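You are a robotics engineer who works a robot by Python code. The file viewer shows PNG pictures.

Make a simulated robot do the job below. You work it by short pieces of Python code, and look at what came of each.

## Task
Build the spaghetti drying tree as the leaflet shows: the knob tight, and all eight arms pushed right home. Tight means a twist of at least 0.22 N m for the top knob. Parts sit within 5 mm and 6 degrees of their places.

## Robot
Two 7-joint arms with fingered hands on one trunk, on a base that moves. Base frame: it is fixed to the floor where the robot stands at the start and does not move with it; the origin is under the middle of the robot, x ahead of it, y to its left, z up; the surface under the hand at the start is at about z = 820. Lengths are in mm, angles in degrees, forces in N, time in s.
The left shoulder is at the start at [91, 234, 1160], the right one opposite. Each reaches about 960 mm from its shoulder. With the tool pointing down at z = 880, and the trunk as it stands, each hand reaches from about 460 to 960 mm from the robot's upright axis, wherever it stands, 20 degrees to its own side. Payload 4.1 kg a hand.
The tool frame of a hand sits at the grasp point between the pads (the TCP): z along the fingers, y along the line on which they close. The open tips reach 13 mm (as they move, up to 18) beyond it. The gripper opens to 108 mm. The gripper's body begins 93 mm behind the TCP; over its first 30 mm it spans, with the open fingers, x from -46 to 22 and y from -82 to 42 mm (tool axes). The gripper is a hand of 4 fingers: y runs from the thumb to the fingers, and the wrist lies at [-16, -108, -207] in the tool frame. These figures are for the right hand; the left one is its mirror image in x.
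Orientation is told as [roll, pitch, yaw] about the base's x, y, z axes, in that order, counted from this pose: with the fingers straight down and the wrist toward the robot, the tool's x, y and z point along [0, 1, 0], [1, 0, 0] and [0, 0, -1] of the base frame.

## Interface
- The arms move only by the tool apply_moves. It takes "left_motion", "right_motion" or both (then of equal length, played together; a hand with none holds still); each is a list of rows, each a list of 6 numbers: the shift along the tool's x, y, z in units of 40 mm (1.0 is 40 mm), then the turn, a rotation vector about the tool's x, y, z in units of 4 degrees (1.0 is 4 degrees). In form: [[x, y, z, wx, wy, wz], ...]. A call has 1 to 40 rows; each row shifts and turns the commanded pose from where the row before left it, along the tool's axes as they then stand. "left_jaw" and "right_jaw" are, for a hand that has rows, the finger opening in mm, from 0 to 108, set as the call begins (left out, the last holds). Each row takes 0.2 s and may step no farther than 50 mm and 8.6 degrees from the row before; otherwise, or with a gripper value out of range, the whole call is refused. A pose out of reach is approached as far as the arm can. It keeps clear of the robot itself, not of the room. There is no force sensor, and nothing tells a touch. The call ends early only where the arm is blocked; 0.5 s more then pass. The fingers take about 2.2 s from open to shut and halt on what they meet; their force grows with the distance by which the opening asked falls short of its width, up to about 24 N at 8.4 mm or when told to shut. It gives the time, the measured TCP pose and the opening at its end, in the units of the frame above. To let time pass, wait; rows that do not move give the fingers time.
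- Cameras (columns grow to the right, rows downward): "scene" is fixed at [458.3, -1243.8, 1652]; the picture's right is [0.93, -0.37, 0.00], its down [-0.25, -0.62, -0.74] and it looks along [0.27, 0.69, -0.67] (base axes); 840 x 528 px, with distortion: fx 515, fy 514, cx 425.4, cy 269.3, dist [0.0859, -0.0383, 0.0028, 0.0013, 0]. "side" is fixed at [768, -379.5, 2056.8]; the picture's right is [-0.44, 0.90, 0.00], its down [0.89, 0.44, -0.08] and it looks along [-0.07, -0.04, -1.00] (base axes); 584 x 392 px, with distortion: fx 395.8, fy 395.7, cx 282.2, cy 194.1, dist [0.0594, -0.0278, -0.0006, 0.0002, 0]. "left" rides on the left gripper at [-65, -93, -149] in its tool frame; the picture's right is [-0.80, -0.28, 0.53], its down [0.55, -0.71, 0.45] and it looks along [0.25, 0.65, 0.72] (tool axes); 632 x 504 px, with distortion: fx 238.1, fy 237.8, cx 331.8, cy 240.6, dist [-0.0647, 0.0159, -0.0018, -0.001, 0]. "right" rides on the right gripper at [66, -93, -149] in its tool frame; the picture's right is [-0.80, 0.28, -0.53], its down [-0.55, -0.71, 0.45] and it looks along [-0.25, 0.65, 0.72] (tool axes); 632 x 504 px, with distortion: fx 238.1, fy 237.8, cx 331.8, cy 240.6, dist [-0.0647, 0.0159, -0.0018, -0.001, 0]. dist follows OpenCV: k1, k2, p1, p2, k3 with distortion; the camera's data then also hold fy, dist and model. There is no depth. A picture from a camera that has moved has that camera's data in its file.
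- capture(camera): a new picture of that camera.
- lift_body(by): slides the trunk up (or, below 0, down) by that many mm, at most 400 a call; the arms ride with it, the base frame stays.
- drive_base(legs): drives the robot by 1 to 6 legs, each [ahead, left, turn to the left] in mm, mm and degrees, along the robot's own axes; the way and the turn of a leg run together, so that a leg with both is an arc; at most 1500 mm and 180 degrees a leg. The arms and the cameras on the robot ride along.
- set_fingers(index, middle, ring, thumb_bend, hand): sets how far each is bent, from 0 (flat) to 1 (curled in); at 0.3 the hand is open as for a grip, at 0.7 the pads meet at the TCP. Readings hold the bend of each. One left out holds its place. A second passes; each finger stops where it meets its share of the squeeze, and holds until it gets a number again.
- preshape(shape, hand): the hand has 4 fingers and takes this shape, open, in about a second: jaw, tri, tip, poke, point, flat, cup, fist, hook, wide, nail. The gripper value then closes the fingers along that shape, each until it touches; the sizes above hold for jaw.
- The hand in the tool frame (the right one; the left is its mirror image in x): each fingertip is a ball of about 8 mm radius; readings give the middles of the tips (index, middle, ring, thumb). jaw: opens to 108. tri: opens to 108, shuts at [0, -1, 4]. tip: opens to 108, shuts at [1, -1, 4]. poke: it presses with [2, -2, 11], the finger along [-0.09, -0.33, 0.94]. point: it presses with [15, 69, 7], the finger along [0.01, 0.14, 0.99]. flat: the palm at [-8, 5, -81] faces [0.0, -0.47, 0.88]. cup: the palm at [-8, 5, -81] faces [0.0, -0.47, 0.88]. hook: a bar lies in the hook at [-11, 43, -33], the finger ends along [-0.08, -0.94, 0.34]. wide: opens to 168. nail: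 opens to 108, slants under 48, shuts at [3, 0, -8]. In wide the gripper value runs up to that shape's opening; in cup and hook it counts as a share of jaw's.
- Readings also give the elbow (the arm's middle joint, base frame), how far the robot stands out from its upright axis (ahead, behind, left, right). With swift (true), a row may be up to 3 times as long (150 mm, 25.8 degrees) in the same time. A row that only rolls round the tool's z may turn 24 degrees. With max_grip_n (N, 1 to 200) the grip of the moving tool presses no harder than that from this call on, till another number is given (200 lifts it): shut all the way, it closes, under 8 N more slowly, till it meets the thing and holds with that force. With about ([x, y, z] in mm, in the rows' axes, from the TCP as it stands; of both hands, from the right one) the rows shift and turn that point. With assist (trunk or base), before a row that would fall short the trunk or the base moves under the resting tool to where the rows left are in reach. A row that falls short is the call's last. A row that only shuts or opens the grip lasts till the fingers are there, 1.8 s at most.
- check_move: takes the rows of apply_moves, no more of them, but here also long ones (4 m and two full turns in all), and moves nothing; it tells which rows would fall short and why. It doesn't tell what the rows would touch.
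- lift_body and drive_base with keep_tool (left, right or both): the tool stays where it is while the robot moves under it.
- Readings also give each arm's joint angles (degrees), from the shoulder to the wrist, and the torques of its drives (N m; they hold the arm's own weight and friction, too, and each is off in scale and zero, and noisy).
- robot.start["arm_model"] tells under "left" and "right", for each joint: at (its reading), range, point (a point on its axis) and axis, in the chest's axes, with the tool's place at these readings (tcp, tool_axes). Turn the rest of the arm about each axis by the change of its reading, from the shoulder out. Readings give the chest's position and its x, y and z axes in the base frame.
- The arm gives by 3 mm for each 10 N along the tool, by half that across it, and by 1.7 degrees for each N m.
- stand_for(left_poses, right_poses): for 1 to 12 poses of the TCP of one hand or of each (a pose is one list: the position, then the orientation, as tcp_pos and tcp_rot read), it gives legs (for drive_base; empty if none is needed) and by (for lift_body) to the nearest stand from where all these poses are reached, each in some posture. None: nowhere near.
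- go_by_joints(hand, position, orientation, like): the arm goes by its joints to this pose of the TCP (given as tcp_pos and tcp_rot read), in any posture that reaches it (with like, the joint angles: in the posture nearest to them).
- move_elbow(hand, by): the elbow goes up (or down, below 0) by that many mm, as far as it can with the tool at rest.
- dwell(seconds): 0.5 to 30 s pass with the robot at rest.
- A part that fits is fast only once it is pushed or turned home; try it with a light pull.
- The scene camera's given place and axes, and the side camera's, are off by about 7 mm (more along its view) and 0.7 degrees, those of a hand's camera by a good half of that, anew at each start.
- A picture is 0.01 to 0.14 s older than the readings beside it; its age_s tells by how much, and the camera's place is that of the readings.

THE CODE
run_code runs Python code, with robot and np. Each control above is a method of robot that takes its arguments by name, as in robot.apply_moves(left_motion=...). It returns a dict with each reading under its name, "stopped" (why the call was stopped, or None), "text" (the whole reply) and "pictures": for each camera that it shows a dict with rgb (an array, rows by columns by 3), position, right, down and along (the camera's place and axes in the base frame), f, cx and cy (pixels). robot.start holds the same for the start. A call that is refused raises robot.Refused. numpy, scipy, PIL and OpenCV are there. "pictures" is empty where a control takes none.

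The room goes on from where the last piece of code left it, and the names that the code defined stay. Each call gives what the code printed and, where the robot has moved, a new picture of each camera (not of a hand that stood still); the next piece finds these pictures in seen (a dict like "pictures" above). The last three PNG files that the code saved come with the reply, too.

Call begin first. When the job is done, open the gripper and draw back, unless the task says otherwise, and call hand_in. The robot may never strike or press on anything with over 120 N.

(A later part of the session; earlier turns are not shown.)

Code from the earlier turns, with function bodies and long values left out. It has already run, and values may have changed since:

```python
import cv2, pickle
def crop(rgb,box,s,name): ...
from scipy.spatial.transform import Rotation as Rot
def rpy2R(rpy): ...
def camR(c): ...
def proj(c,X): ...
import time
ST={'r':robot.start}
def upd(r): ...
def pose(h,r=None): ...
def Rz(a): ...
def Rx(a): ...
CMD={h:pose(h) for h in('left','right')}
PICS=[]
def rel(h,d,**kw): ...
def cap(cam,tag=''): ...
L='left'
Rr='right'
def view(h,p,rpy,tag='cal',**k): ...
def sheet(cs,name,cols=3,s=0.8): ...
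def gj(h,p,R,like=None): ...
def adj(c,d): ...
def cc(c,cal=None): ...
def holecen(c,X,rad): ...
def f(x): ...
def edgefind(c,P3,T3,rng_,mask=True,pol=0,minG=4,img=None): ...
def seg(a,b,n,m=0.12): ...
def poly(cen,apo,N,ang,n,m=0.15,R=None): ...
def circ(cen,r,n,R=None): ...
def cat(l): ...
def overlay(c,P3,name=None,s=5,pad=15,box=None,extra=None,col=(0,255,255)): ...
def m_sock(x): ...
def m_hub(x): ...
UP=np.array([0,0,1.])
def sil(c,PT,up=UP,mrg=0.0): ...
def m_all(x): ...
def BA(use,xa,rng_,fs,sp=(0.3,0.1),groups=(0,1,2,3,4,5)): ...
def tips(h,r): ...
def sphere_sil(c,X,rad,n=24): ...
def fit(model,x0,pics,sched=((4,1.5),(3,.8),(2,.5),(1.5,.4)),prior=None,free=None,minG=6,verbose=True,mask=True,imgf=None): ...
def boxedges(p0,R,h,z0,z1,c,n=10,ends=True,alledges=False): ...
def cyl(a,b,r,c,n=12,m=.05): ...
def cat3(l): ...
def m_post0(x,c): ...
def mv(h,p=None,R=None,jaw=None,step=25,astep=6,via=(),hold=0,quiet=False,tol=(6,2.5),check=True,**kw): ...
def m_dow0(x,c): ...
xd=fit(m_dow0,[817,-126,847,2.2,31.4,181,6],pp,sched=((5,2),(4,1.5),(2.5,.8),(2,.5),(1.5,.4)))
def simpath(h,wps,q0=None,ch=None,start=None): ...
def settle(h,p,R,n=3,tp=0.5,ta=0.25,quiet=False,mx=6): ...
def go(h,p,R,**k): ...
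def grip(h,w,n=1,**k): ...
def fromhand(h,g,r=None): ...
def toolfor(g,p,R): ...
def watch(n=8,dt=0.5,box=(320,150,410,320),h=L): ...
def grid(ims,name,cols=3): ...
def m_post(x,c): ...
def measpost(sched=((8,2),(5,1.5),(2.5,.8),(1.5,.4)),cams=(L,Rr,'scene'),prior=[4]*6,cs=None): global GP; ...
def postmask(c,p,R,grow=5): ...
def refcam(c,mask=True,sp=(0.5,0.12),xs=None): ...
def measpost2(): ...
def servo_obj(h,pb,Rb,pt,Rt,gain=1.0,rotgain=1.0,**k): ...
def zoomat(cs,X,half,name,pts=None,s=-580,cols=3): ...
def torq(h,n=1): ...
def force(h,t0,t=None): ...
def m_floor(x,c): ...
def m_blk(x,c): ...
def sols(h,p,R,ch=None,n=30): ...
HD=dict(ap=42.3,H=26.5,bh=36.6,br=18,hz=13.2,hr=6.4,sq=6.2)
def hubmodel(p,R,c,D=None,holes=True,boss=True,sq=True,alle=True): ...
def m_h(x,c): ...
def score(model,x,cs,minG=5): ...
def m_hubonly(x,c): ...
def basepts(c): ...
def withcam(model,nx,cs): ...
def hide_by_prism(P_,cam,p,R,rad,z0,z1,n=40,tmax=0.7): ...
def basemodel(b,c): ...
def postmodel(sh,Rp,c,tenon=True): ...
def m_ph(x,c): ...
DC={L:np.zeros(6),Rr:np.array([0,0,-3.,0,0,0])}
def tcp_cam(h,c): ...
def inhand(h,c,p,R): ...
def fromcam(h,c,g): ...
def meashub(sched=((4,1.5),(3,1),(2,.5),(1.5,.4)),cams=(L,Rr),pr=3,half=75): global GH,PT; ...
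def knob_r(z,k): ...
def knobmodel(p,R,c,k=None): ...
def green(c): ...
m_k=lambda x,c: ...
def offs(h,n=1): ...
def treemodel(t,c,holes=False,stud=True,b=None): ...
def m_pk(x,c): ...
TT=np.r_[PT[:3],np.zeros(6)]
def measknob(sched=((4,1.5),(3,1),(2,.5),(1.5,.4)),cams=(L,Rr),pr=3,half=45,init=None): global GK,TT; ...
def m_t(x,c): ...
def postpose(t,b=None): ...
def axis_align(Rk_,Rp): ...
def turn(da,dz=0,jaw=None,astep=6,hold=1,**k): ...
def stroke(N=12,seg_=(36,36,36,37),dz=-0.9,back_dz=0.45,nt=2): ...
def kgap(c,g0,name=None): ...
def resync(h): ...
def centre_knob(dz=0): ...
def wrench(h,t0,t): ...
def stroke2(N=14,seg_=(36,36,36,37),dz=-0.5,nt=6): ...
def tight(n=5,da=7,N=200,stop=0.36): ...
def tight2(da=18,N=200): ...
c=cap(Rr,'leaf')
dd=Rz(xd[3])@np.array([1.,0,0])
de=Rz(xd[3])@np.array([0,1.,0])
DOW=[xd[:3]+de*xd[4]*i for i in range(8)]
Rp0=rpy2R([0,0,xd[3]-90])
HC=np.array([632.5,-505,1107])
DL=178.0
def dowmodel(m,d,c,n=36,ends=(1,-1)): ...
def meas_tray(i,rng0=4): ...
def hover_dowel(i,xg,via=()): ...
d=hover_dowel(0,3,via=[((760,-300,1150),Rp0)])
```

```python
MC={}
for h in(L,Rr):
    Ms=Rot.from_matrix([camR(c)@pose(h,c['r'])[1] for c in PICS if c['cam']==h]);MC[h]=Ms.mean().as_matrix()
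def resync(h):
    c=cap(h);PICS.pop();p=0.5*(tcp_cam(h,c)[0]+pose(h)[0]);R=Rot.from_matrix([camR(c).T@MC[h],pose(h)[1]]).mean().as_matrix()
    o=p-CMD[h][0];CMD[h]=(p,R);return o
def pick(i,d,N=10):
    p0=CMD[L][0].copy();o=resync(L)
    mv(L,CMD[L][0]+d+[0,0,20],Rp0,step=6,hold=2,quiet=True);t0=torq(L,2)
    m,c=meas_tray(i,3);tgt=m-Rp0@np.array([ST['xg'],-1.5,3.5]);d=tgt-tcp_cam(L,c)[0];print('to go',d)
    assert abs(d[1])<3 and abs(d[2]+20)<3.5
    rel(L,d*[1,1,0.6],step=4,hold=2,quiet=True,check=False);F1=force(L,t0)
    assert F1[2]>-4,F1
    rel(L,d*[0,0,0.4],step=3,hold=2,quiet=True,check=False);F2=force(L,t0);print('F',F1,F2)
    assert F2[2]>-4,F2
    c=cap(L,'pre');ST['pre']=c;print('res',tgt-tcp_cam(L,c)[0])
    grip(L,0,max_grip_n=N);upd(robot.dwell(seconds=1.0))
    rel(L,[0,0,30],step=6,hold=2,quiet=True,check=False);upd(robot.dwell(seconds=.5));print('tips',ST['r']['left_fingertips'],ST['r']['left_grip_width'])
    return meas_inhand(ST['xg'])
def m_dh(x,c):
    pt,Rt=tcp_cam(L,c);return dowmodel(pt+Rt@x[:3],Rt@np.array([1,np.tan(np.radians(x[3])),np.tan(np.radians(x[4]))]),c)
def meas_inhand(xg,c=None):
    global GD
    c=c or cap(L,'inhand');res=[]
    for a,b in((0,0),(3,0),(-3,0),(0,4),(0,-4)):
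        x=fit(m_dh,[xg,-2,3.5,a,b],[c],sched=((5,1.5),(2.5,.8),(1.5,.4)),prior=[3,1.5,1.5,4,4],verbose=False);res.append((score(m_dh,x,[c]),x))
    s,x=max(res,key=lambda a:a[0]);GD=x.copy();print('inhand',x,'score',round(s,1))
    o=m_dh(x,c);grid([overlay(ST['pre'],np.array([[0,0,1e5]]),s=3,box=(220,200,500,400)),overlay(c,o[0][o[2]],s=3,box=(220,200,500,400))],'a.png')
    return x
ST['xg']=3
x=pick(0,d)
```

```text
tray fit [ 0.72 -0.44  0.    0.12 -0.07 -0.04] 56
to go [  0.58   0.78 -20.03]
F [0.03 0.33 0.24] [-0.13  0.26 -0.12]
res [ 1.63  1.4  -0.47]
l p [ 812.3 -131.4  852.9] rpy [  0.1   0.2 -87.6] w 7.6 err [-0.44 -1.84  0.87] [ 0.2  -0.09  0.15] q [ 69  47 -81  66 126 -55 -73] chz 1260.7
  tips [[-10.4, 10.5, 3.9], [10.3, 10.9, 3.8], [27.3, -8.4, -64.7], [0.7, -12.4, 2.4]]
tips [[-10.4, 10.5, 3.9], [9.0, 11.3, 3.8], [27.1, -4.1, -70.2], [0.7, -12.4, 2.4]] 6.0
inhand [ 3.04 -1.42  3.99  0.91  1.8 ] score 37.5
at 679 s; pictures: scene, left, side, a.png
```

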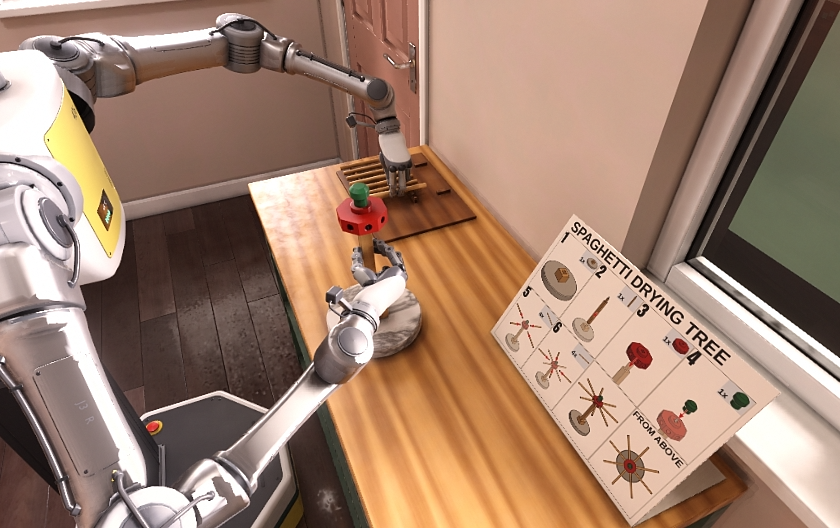

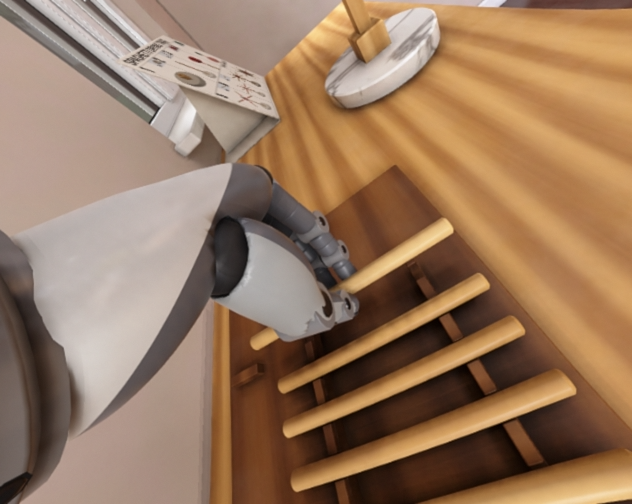

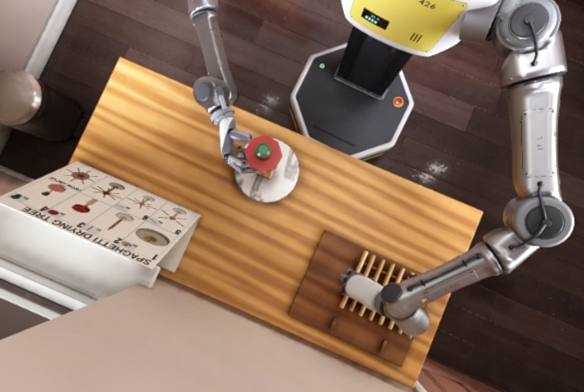

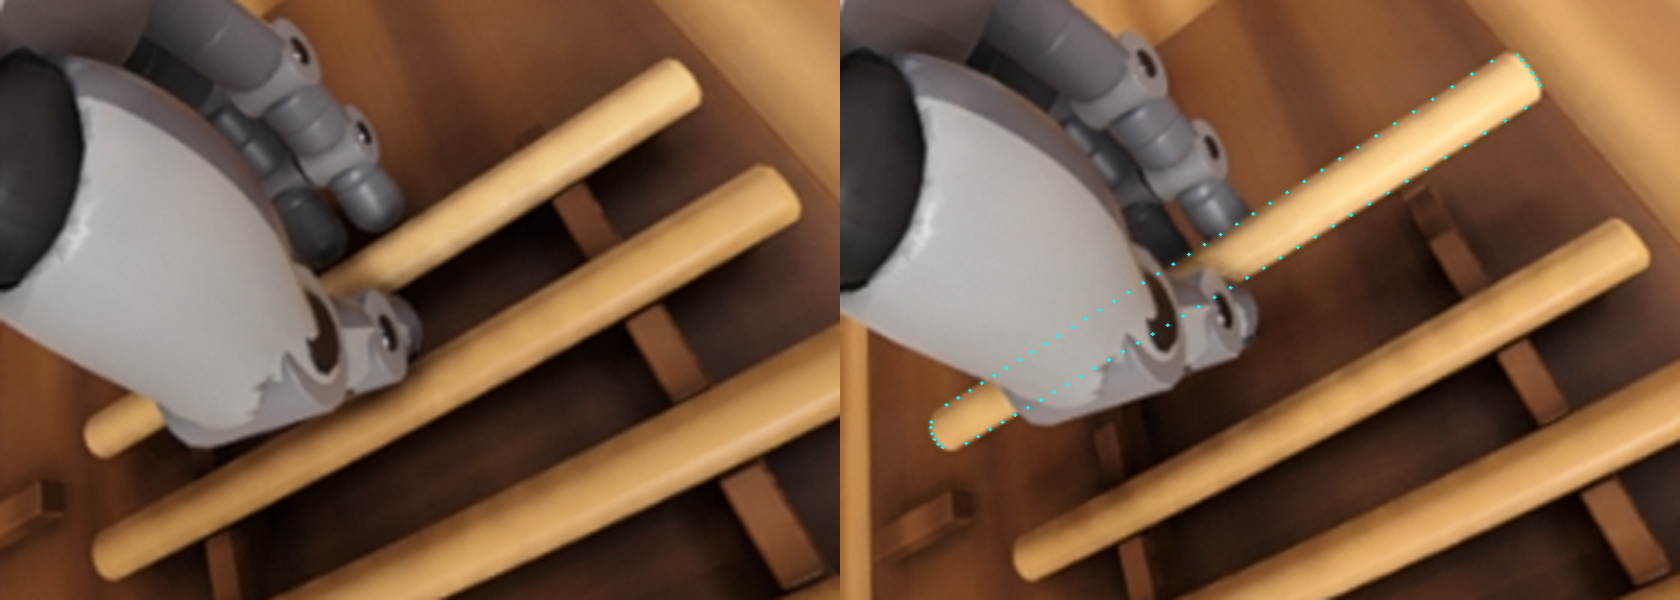

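```python
m=np.zeros((504,632),np.uint8);cv2.fillPoly(m,[np.array([(0,222),(20,228),(130,182),(232,156),(275,165),(325,208),(361,268),(353,286),(365,298),(363,316),(335,334),(286,348),(271,334),(210,304),(140,385),(75,445),(30,504),(0,504)])],1);HMC=m
DC['scene']=np.zeros(6);DC['side']=np.zeros(6)
ARMS={}
def hubpose(t):
    sh,Rp=postpose(t[:6]);return sh,Rp@Rot.from_rotvec(np.radians(t[6:9])).as_matrix()
def hole(t,a):
    sh,Rh_=hubpose(t);u=Rh_@Rz(a)@np.array([1.,0,0]);return sh+Rh_[:,2]*HD['hz']+u*HD['ap'],u,Rh_[:,2]
def near_seg(P_,cam,a,b,r):
    """is the sight line from P to cam passing within r of segment ab (in front of P)"""
    q=a+(b-a)*np.linspace(0,1,max(2,int(np.linalg.norm(b-a)/r*1.5)+1))[:,None];v=cam-P_;Ln=np.linalg.norm(v,axis=1);v=v/Ln[:,None]
    w=q[None]-P_[:,None];s=(w*v[:,None]).sum(2);d2=(w**2).sum(2)-s**2
    return ((d2<r*r)&(s>-r)).any(1)
def dow_from(x,t,a):
    """x: gap to face, sideways, up, yaw, pitch (hole frame) -> tip, outward dir"""
    h,u,z=hole(t,a);e=np.cross(z,u);d=u+e*np.tan(np.radians(x[3]))+z*np.tan(np.radians(x[4]));return h+u*x[0]+e*x[1]+z*x[2],d/np.linalg.norm(d)
def dow_to(tip,d,t,a):
    h,u,z=hole(t,a);e=np.cross(z,u);w=tip-h;return np.array([w@u,w@e,w@z,np.degrees(np.arctan2(d@e,d@u)),np.degrees(np.arctan2(d@z,d@u))])
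def occl(P_,c,hand=True):
    cam=cc(c)['position'];hid=np.zeros(len(P_),bool)
    if c['cam']!=L and hand:
        pt,Rt=pose(L,c['r'])
        for A,B,r in(((0,0,5),(0,0,-20),24),((0,25,-20),(5,30,-70),30),((0,-25,-20),(5,-40,-70),22),((10,-20,-80),(16,-108,-207),50)): hid|=near_seg(P_,cam,pt+Rt@np.array(A,float),pt+Rt@np.array(B,float),r)
    if c['cam']!=Rr:
        pt,Rt=pose(Rr,c['r']);tp=np.array(c['r']['right_fingertips'])
        for A,B,r in((tp[0],(5,35,-60),17),(tp[1],(-10,35,-60),17),(tp[3],(-5,-45,-60),16),((-10,-20,-80),(-16,-108,-207),45)): hid|=near_seg(P_,cam,pt+Rt@np.array(A,float),pt+Rt@np.array(B,float),r)
    return hid
def m_ins(x,c):
    a=ST['a'];t=x[5:14];tip,d=dow_from(x[:5],t,a);cam=cc(c)['position'];sh,Rh_=hubpose(t)
    o=treemodel(t,c,stud=False);dm=dowmodel(tip+d*DL/2,d,c)
    key=(c['id'],tuple(np.round(x[:14]/1.5)))
    if ST.get('hk',{}).get(c['id'],(None,))[0]!=key:
        h1=near_seg(o[0],cam,tip,tip+d*DL,7.5)|hide_by_prism(o[0],cam,sh,Rh_,18.5,38,73,30,.4)|occl(o[0],c)
        h2=hide_by_prism(dm[0],cam,sh,Rh_,44,-0.5,27,80,.9)|hide_by_prism(dm[0],cam,sh,Rh_,19,-240,73,80,.9)|occl(dm[0],c)
        for b,xx in ARMS.items():
            if b==a: continue
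            tb,db=dow_from(xx,t,b);h1|=near_seg(o[0],cam,tb+db*30,tb+db*DL,7.5);h2|=near_seg(dm[0],cam,tb+db*30,tb+db*DL,7.5)
        ST.setdefault('hk',{})[c['id']]=(key,h1,h2)
    _,h1,h2=ST['hk'][c['id']]
    return cat3([(dm[0],dm[1],dm[2]&~h2),(o[0],o[1],o[2]&~h1)])
def gd_world(c,sg):
    pt,Rt=tcp_cam(L,c);d=Rt@np.array([1,np.tan(np.radians(GD[3])),np.tan(np.radians(GD[4]))]);d/=np.linalg.norm(d);return pt+Rt@GD[:3]+sg*d*DL/2,-sg*d
def measins(cams=(L,Rr,'scene'),sched=((4,1.5),(2.5,.8),(1.5,.4)),half=60,pr=(3,2.5,2.5,2,2),pic=True):
    global TT,GD
    a=ST['a'];sg=ST['sg'];upd(robot.dwell(seconds=0.5));cs=[cap(k,'ins') for k in cams];cs[0]['mask']=HMC
    tip,d=gd_world(cs[0],sg);tip=tip+DC[L][:3]
    m=withcam(m_ins,14,cs);x0=np.r_[dow_to(tip,d,TT,a),TT[:3],0,0,0,TT[6:9],np.concatenate([DC[k] for k in cams])]
    prior=list(pr)+[.7,.7,.7,.3,.3,.3,.3,.3,.4]+sum([[2,2,2,.15,.15,.15] if k in(L,Rr) else [3,3,3,.1,.1,.1] for k in cams],[])
    x=fit(m,x0,cs,sched=sched,prior=prior,minG=4,verbose=False);TT=x[5:14].copy()
    for i,k in enumerate(cams): DC[k]=np.r_[x[14+6*i:17+6*i],0,0,0]
    tip,d=dow_from(x[:5],TT,a);pt,Rt=tcp_cam(L,cs[0]);dl=Rt.T@(-sg*d);GD=np.r_[Rt.T@(tip+d*DL/2-DC[L][:3]-pt),np.degrees(np.arctan(dl[1:]/dl[0]))]
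    if pic: zoomat(cs,tip+d*15,half,'a.png',pts=lambda c:(lambda o:o[0][o[2]])(m(x,c)),s=-600)
    print('dowel',x[:5],'sd',ST['sd'][:5],'| tree',TT[[0,1,2,6,7,8]],'| inhand',GD,[len(m[0]) for m in ST['ms']])
    ST['X']=x[:5].copy();ST['cs']=cs;ST['mx']=(m,x)
    return x[:5]
def align_R(R,dcur,dwant):
    v=np.cross(dcur,dwant);s=np.linalg.norm(v);return Rot.from_rotvec(v/max(s,1e-12)*np.arctan2(s,dcur@dwant)).as_matrix()@R
def preins(a,yaw,sg,gap=15,via=(),ztop=1195,roll=0):
    ST['a']=a;ST['sg']=sg;h,u,z=hole(TT,a);R=rpy2R([0,0,yaw])@Rx(roll)
    dl=np.array([1,np.tan(np.radians(GD[3])),np.tan(np.radians(GD[4]))]);dl/=np.linalg.norm(dl)
    R=align_R(R,-sg*R@dl,u);p=h+u*gap-R@(GD[:3]+sg*dl*DL/2)
    resync(L);pc=CMD[L][0]
    mv(L,[p[0],p[1],ztop],R,via=[([pc[0]-20,pc[1]-30,1020],CMD[L][1]),([740,-250,ztop],CMD[L][1])]+list(via),step=30,hold=1,quiet=True,tol=(8,3))
    resync(L);mv(L,p+u*6,R,step=15,hold=1,quiet=True);resync(L);mv(L,p,R,hold=2,step=4)
preins(180,-90,1)
t=time.time();X=measins();X=measins(half=110);print(time.time()-t,DC)
```

```text
l p [ 484.4 -501.5 1105.5] rpy [  2.3  -0.1 -90.9] w 5.4 err [ 1.48 -0.27  0.4 ] [-0.05  0.42 -0.13] q [ 115   36 -101  134   63  -26   50] chz 1256.1
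dowel [12.53 -0.69  4.43  0.26 -2.2 ] sd [0.22 0.34 0.19 0.25 0.21] | tree [-1.05 -0.85 -1.22 -0.02 -0.   -0.46] | inhand [ 3.75 -1.06  3.68  0.02 -0.75] [195, 144, 139]
dowel [12.44 -0.82  4.62  0.21 -2.3 ] sd [0.21 0.32 0.18 0.25 0.21] | tree [-1.06 -0.85 -1.02 -0.03  0.01 -0.61] | inhand [ 3.95 -1.39  3.57 -0.08 -0.85] [195, 145, 139]
79.93596410751343 {'left': array([ 0.83, -1.1 ,  0.22,  0.  ,  0.  ,  0.  ]), 'right': array([-0.38,  0.96, -0.32,  0.  ,  0.  ,  0.  ]), 'scene': array([ 0.21,  1.97, -0.65,  0.  ,  0.  ,  0.  ]), 'side': array([0., 0., 0., 0., 0., 0.])}
at 690 s; pictures: scene, left, side, a.png
```

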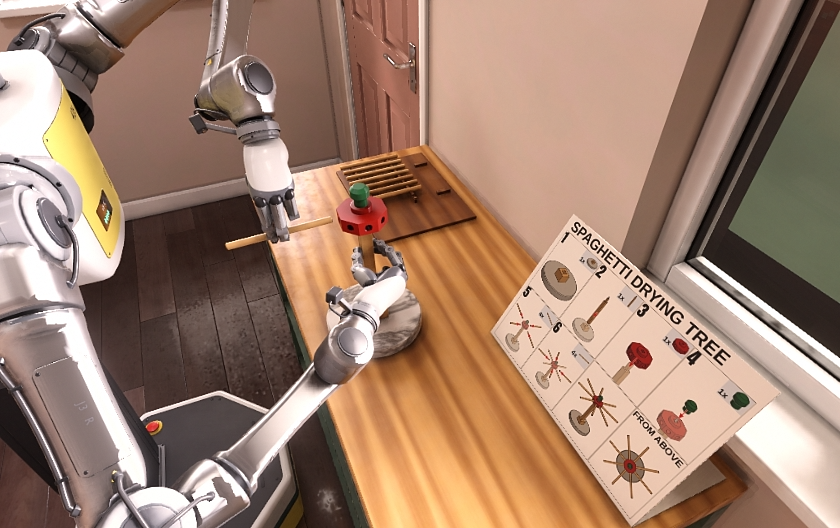

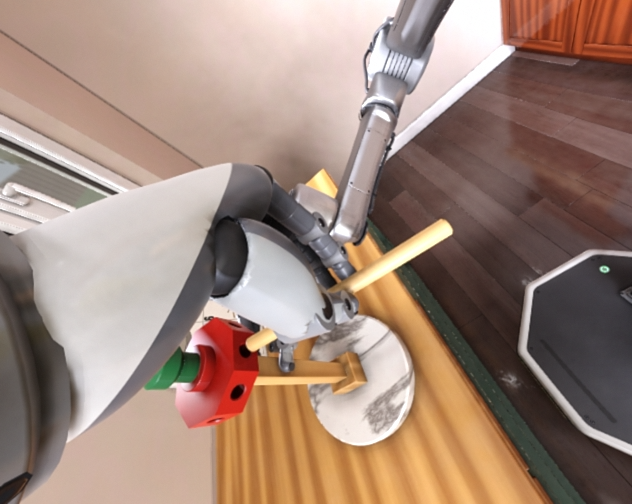

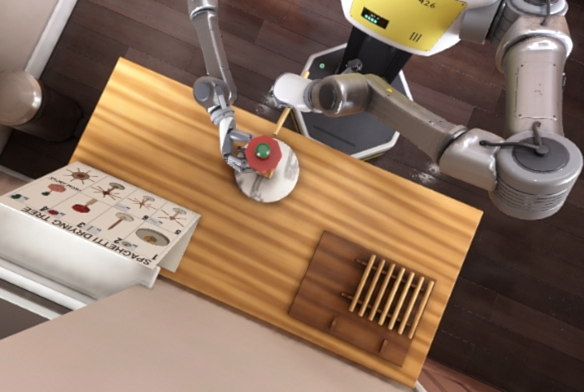

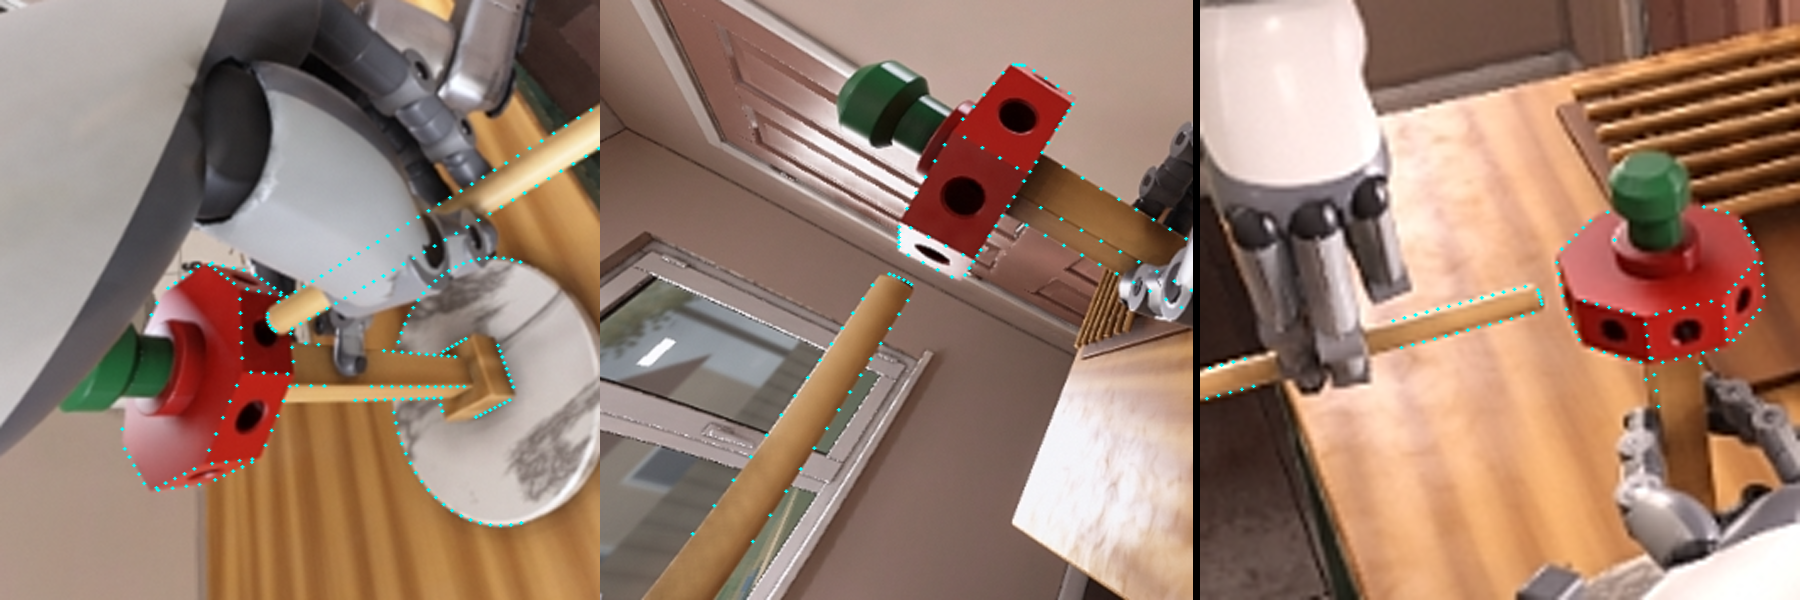

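```python
_hide=hide_by_prism
def hide_by_prism(P_,*a,**k): return np.zeros(len(P_),bool) if ST.get('novis') else _hide(P_,*a,**k)
def m_ins(x,c):
    a=ST['a'];t=x[5:14];tip,d=dow_from(x[:5],t,a);cam=cc(c)['position'];sh,Rh_=hubpose(t)
    o=treemodel(t,c,stud=False);dm=dowmodel(tip+d*DL/2,d,c)
    if ST.get('novis'): return cat3([dm,o])
    h1=near_seg(o[0],cam,tip+d*max(0,-x[0]),tip+d*DL,7.5)|hide_by_prism(o[0],cam,sh,Rh_,18.5,38,73,30,.4)|occl(o[0],c)
    h2=hide_by_prism(dm[0],cam,sh,Rh_,44,-0.5,27,80,.9)|hide_by_prism(dm[0],cam,sh,Rh_,19,-240,73,80,.9)|occl(dm[0],c)|((dm[0]-tip)@d<-x[0]+1)
    for b,xx in ARMS.items():
        if b==a: continue
        tb,db=dow_from(xx,t,b);h1|=near_seg(o[0],cam,tb+db*30,tb+db*DL,7.5);h2|=near_seg(dm[0],cam,tb+db*30,tb+db*DL,7.5)
    return cat3([(dm[0],dm[1],dm[2]&~h2),(o[0],o[1],o[2]&~h1)])
def fitfast(model,nx,x0,cs,prior,sched,minG=4):
    x=np.array(x0,float);xp_=x.copy();prior=np.array(prior,float);m=withcam(model,nx,cs)
    for rg,fs in sched:
        Js=[];es=[];ms=[]
        for ci,c in enumerate(cs):
            ST['novis']=False;o=m(x,c);ok,uv,n,b=edgefind(c,o[0],o[1],rg,minG=minG,mask=c.get('mask',True));ok&=o[2];k=cc(c);ms.append((np.where(ok)[0],))
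            if not ok.any(): continue
            P0=o[0][ok];uv=uv[ok];n=n[ok];e0=((proj(k,P0)-uv)*n).sum(1)
            G=np.stack([((proj(k,P0+0.05*v)-uv)*n).sum(1)-e0 for v in np.eye(3)],1)/0.05
            J=np.zeros((len(e0),len(x)));ST['novis']=True
            try:
                for j in range(nx):
                    y=x.copy();y[j]+=0.02;J[:,j]=((m(y,c)[0][ok]-P0)*G).sum(1)/0.02
            finally: ST['novis']=False
            J[:,nx+6*ci:nx+6*ci+3]=-G;J[:,nx+6*ci+3:nx+6*ci+6]=np.cross(P0-k['position'],G)*np.pi/180
            Js.append(J);es.append(e0)
        J=np.vstack(Js);e0=np.concatenate(es);dx=np.zeros(len(x))
        for it in range(12):
            e=e0+J@dx;w=1/(1+(e/(fs*(3 if it==0 else 1)))**2)/0.49
            H=J.T@(J*w[:,None])+np.diag(1/prior**2);dx=np.linalg.solve(H,-J.T@(w*e0)-(x-xp_)/prior**2)
        x=x+dx
    ST['sd']=np.sqrt(np.diag(np.linalg.inv(H)));ST['ms']=ms
    return x,m
def measins(cams=(L,Rr,'scene'),sched=((5,1.5),(3.5,1),(2.5,.7),(1.5,.4)),half=60,pr=(3,2.5,2.5,2,2),pic=True):
    global TT,GD
    a=ST['a'];sg=ST['sg'];upd(robot.dwell(seconds=0.5));cs=[cap(k,'ins') for k in cams];cs[0]['mask']=HMC
    tip,d=gd_world(cs[0],sg);tip=tip+DC[L][:3]
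    x0=np.r_[dow_to(tip,d,TT,a),TT[:3],0,0,0,TT[6:9],np.concatenate([DC[k] for k in cams])]
    prior=list(pr)+[.7,.7,.7,.3,.3,.3,.3,.3,.4]+sum([[2,2,2,.15,.15,.15] if k in(L,Rr) else [3,3,3,.1,.1,.1] for k in cams],[])
    x,m=fitfast(m_ins,14,x0,cs,prior,sched);TT=x[5:14].copy()
    for i,k in enumerate(cams): DC[k]=np.r_[x[14+6*i:17+6*i],0,0,0]
    tip,d=dow_from(x[:5],TT,a);pt,Rt=tcp_cam(L,cs[0]);dl=Rt.T@(-sg*d);GD=np.r_[Rt.T@(tip+d*DL/2-DC[L][:3]-pt),np.degrees(np.arctan(dl[1:]/dl[0]))]
    if pic: zoomat(cs,tip+d*(15+max(0,-x[0])),half,'a.png',pts=lambda c:(lambda o:o[0][o[2]])(m(x,c)),s=-600)
    print('dowel',x[:5],'sd %.2f'%ST['sd'][1:3].max(),'| tree',TT[[0,1,2]],'| inhand',GD,[len(m[0]) for m in ST['ms']])
    ST['X']=x[:5].copy();ST['cs']=cs;ST['mx']=(m,x)
    return x[:5]
def steer(X,gap,rotgain=1.,gain=1.,step=3,**k):
    a=ST['a'];tip,d=dow_from(X,TT,a);tw,u=dow_from([gap,X[1]*(1-gain),X[2]*(1-gain),0,0],TT,a)
    Rb_=np.eye(3);k.setdefault('quiet',True);servo_obj(L,tip,Rb_,tw,align_R(Rb_,d,u),rotgain=rotgain,step=step,**k)
t=time.time();X=measins();print(time.time()-t)
steer(X,7);X=measins()
steer(X,3,rotgain=.6); X=measins(half=35)
```

```text
dowel [12.5  -0.93  4.68  0.19 -2.34] sd 0.30 | tree [-1.06 -0.84 -0.85] | inhand [ 3.88 -1.41  3.56 -0.08 -0.88] [196, 146, 139]
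9.857664346694946
dowel [ 7.97  0.5  -0.86 -0.21  0.78] sd 0.29 | tree [-1.04 -0.89 -0.7 ] | inhand [ 4.1  -1.5   3.2   0.47  0.07] [199, 140, 137]
dowel [ 3.36  1.3  -1.84 -0.44  0.83] sd 0.32 | tree [-1.01 -0.81 -0.57] | inhand [ 3.58 -1.13  3.71  0.72  0.74] [186, 146, 135]
at 694 s; pictures: scene, left, side, a.png
```

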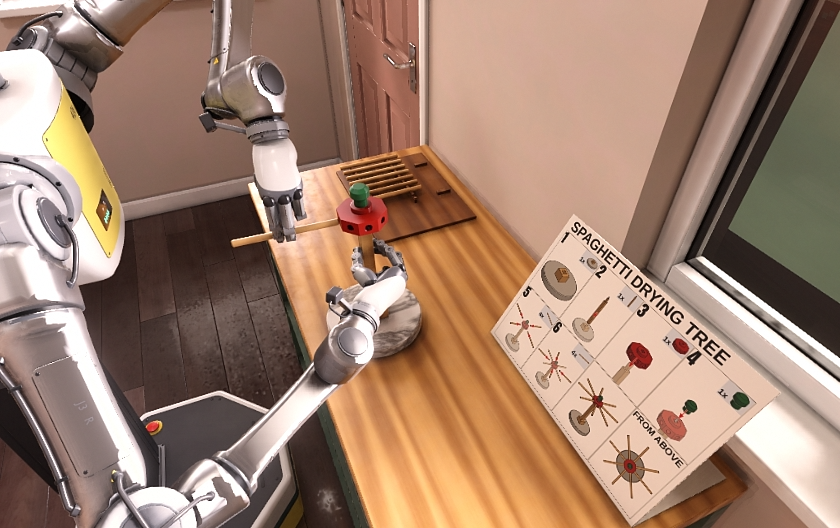

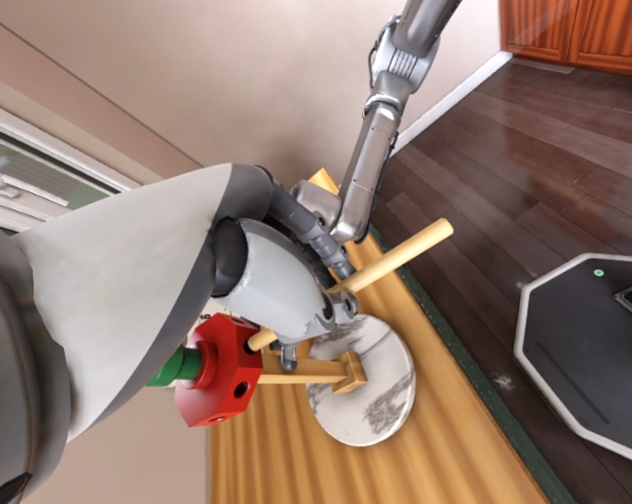

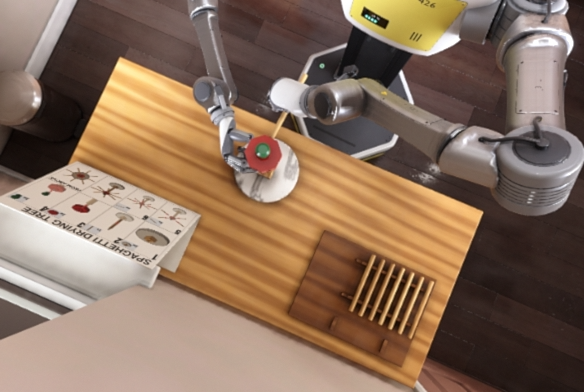

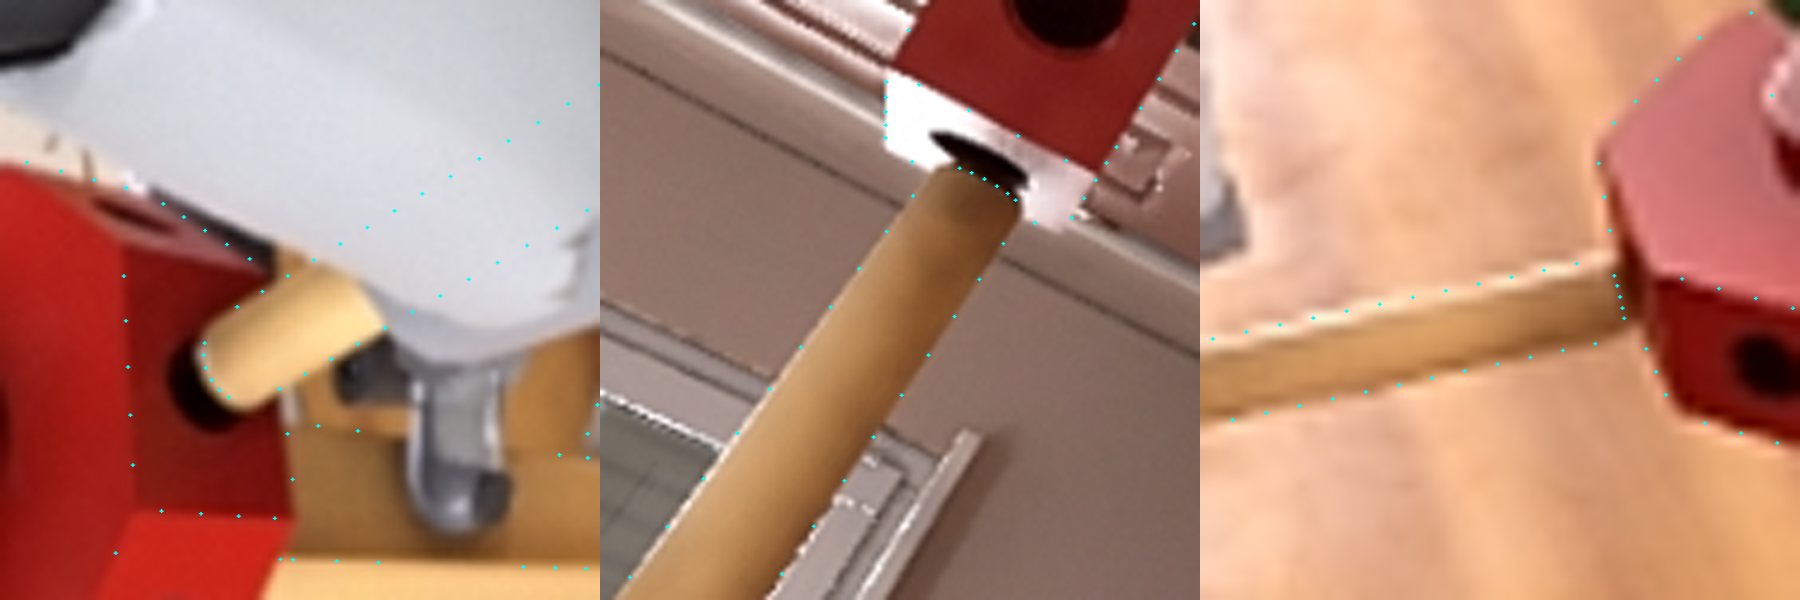

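```python
def centre(gap=2.5,tol=0.6,n=4,X=None):
    X=ST['X'] if X is None else X
    for i in range(n):
        if np.hypot(X[1],X[2])<tol and X[0]<gap+1.5: break
        steer(X,gap,rotgain=0,gain=0.9);X=measins(half=35)
    return X
def push(ds,t0,meas=True,lat=(0,0),**k):
    h,u,z=hole(TT,ST['a']);e=np.cross(z,u)
    rel(L,-u*ds+e*lat[0]+z*lat[1],step=2,hold=2,check=False,quiet=True,tol=(16,4),**k);t=torq(L,2);F=force(L,t0,t);Fl=np.array([-F@u,F@e,F@z])
    print('  push',ds,'F(in,side,up)',Fl,'w',ST['r']['left_grip_width'],end=' ')
    if meas: measins(half=45)
    else: print()
    return Fl
X=centre();t0=torq(L,3)
for ds in(4,4):
    F=push(ds,t0)
    if F[0]>3: break
```

```text
dowel [ 2.32  0.16  0.99 -0.4   0.66] sd 0.31 | tree [-0.99 -0.8  -0.46] | inhand [ 3.43 -1.06  3.78  0.72  0.55] [184, 143, 136]
dowel [ 2.65 -1.01 -0.19  0.08  0.14] sd 0.31 | tree [-1.07 -0.79 -0.29] | inhand [ 3.66 -0.95  3.69  0.19  0.09] [184, 143, 137]
dowel [2.52 0.28 0.48 0.02 0.08] sd 0.31 | tree [-1.04 -0.81 -0.17] | inhand [ 3.66 -1.15  3.78  0.25 -0.02] [184, 144, 135]
  push 4 F(in,side,up) [ 0.08  0.57 -0.44] w 6.5 dowel [ 0.05  0.82  0.18 -0.62 -0.01] sd 0.33 | tree [-1.03 -0.73 -0.01] | inhand [ 3.37 -0.58  4.52  0.82 -0.14] [175, 139, 126]
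  push 4 F(in,side,up) [ 0.27  1.02 -0.64] w 6.8 dowel [-3.37  0.41  0.19 -0.74  0.27] sd 0.33 | tree [-1.   -0.71  0.12] | inhand [ 3.1  -0.61  4.57  0.92  0.18] [173, 138, 132]
at 704 s; pictures: scene, left, side, a.png
```

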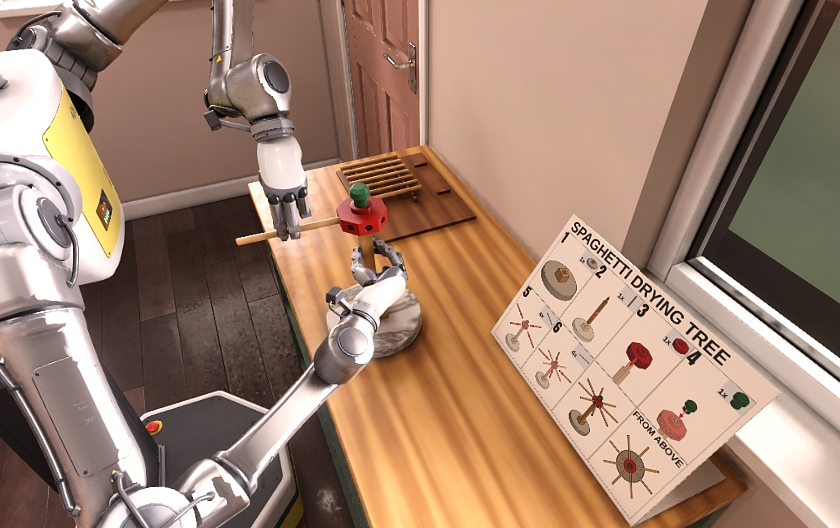

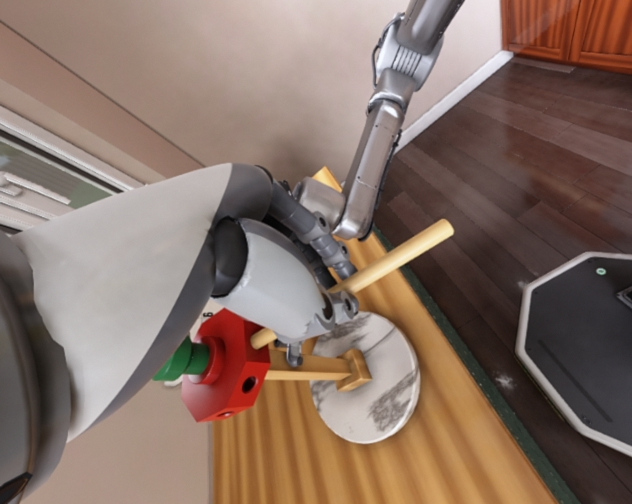

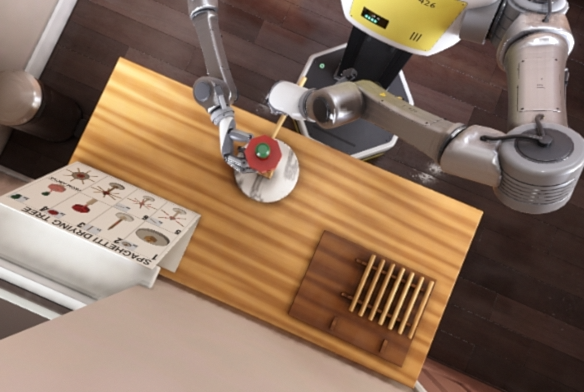

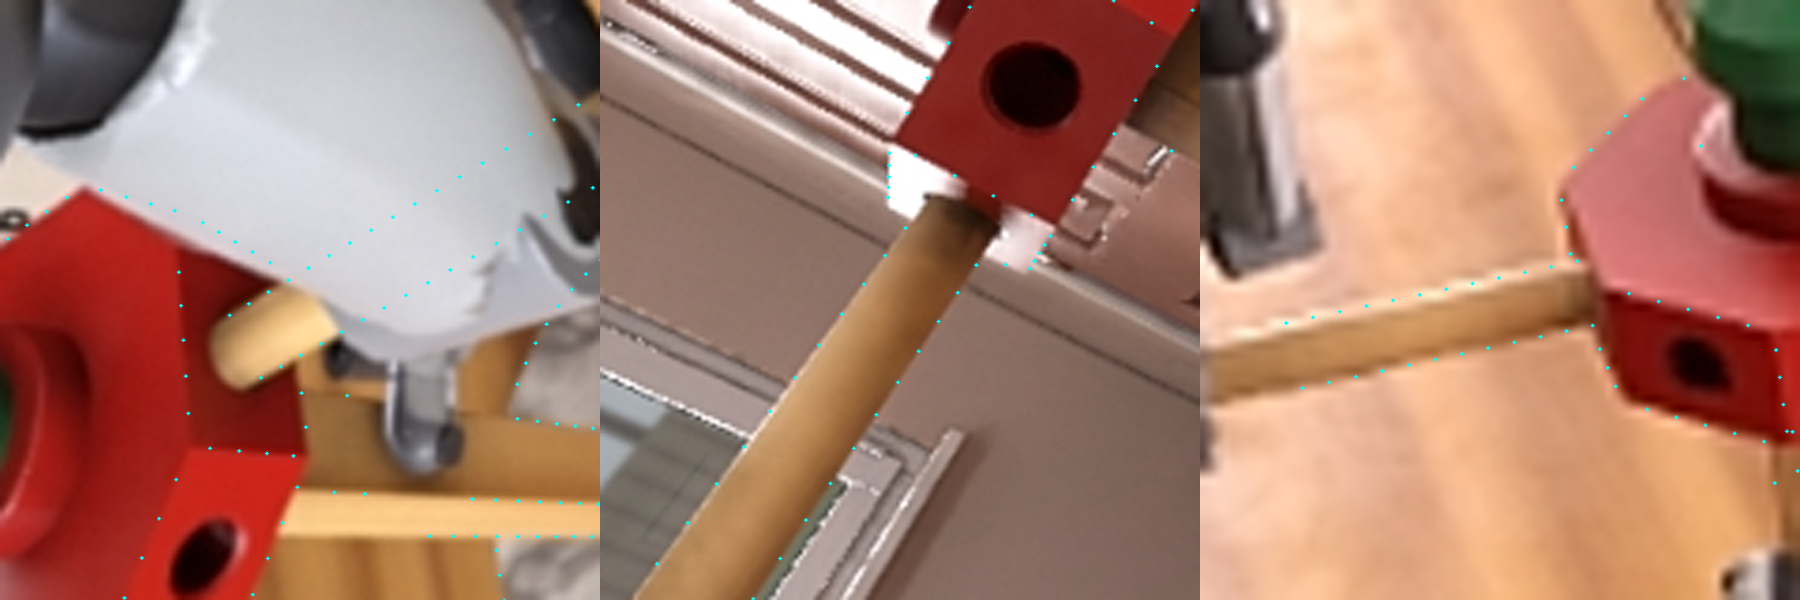

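```python
for i in range(8):
    F=push(4,t0)
    if F[0]>3: break
print(TT)
```

```text
push 4 F(in,side,up) [ 0.22  0.68 -0.51] w 7.1 dowel [-8.18  0.51 -0.03 -0.99  0.68] sd 0.36 | tree [-1.07 -0.76  0.29] | inhand [ 3.67 -0.75  4.61  1.12  0.49] [167, 135, 129]
  push 4 F(in,side,up) [ 0.24  0.44 -0.08] w 6.9 dowel [-12.71   0.51  -0.38  -0.93   0.72] sd 0.45 | tree [-1.03 -0.72  0.32] | inhand [ 3.46 -0.81  4.76  1.13  0.57] [166, 135, 127]
  push 4 F(in,side,up) [ 0.3   0.81 -0.51] w 7.6 dowel [-17.55   0.46  -0.13  -1.13   0.96] sd 0.51 | tree [-1.05 -0.72  0.37] | inhand [ 3.37 -0.87  4.57  1.37  0.83] [163, 132, 125]
  push 4 F(in,side,up) [0.27 0.5  0.08] w 7.8 dowel [-21.02   0.7   -0.23  -0.81   0.89] sd 0.61 | tree [-1.04 -0.72  0.49] | inhand [ 3.5  -0.74  4.57  1.05  0.77] [163, 130, 124]
  push 4 F(in,side,up) [2.01 0.35 0.24] w 7.5 dowel [-22.68   0.64  -0.09  -0.57   0.21] sd 0.61 | tree [-1.05 -0.45  0.6 ] | inhand [ 3.35 -0.69  4.66  0.76  0.35] [160, 128, 122]
  push 4 F(in,side,up) [ 4.72  0.4  -0.58] w 7.3 dowel [-23.23   0.52  -0.22  -0.83  -0.8 ] sd 0.62 | tree [-0.98  0.34  0.74] | inhand [ 3.23 -1.14  4.52  0.84  0.14] [161, 129, 124]
[-0.98  0.34  0.74  0.04 -0.11  0.09  0.2  -0.07 -2.21]
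at 718 s; pictures: scene, left, side, a.png
```

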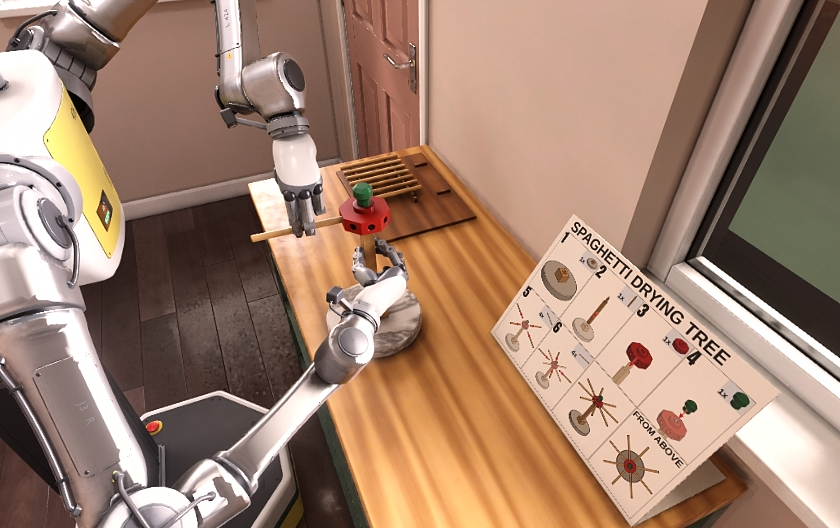

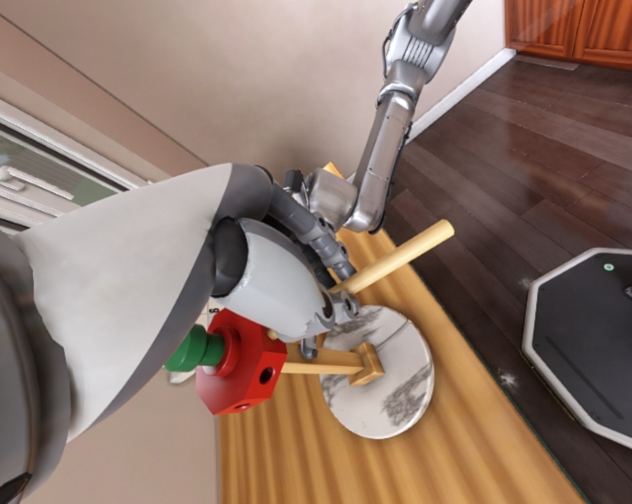

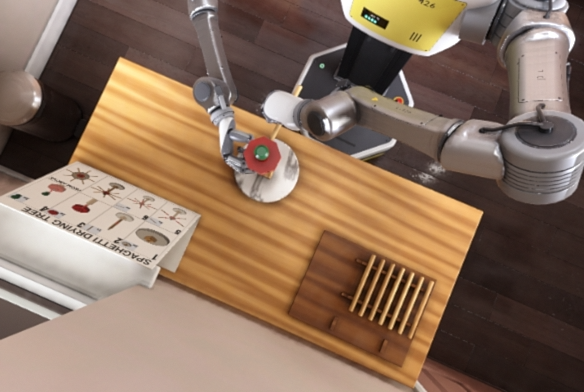

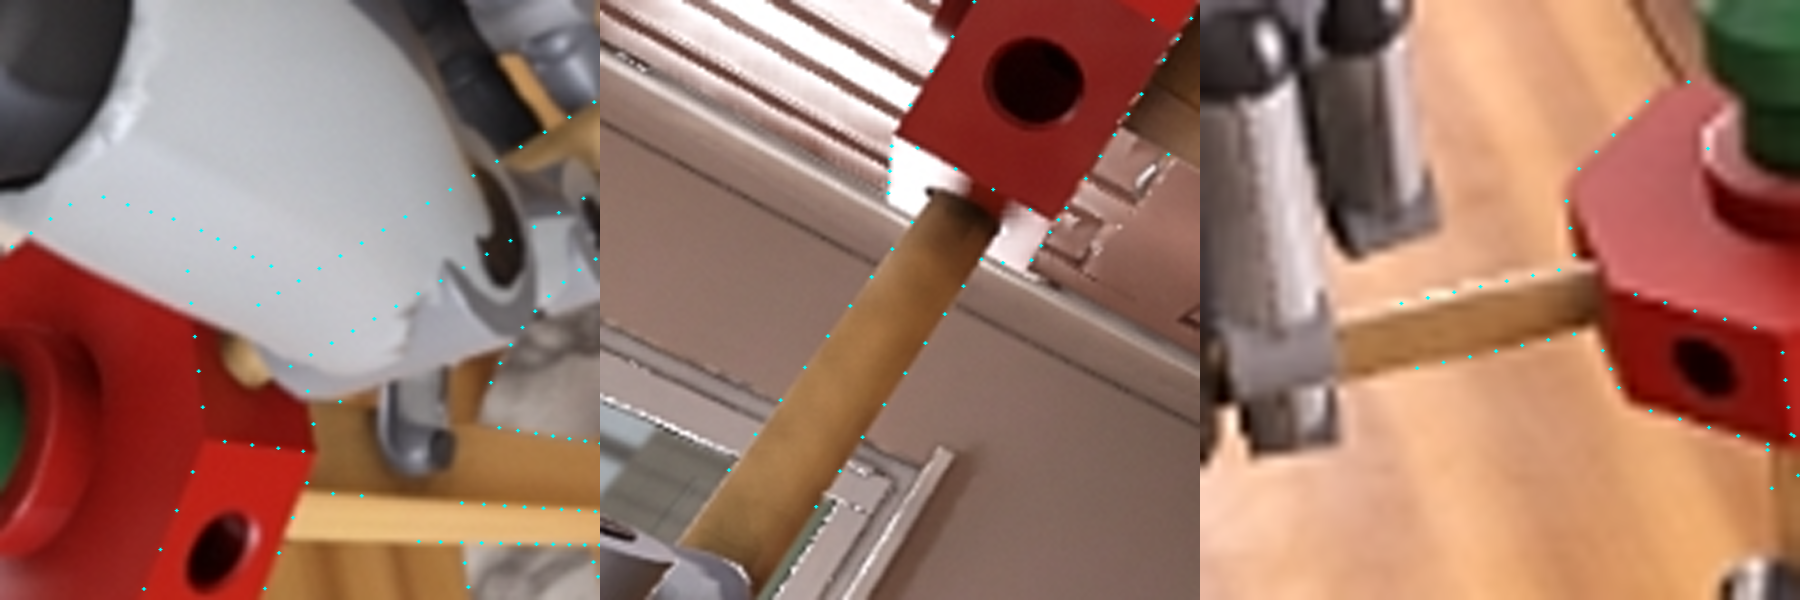

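```python
rs=[c for c in PICS if c['cam']==Rr and c['tag']=='gap'][-4:]
ims=[]
cs=[c for c in PICS if c['cam']==Rr and c['tag']=='gap']
c=cs[-1]
x,m=fitfast(lambda x,c:treemodel(x,c,stud=False),9,np.r_[-1.06,-0.87,-1.7,np.zeros(6),DC[Rr]],[c],[1,1,.7,.3,.3,.3,.4,.4,.7]+[1,1,1,.15,.15,.15],((3,1),(2,.5),(1.5,.4)))
av=np.mean([cap(Rr)['rgb'].astype(float) for i in range(1)],0);PICS.pop()
av=np.mean([k['rgb'].astype(float) for k in cs[-3:]],0)
h,u,z=hole(x[:9],225);e=np.cross(z,u);uv=proj(cc(c),h-x[9:12])[0].astype(int);box=(uv[0]-20,uv[1]-20,uv[0]+20,uv[1]+20)
c2=dict(c);c2['rgb']=np.clip(av*5,0,255)
for dep in(None,22,28):
    Pp=np.array([[0,0,1e5]]) if dep is None else np.vstack([circ(h-u*dep-x[9:12],6.25,30,np.c_[e,z,u])[0],circ(h-x[9:12],7.3,30,np.c_[e,z,u])[0]])
    ims.append(overlay(c2,Pp,s=15,box=box))
grid(ims,'a.png')
lp=[c for c in PICS if c['cam']==Rr and c['id']<66][-1]
crop(lp['rgb'],(350,90,480,200),10,'b.png')
```

```text
at 718 s; pictures: a.png, b.png
```

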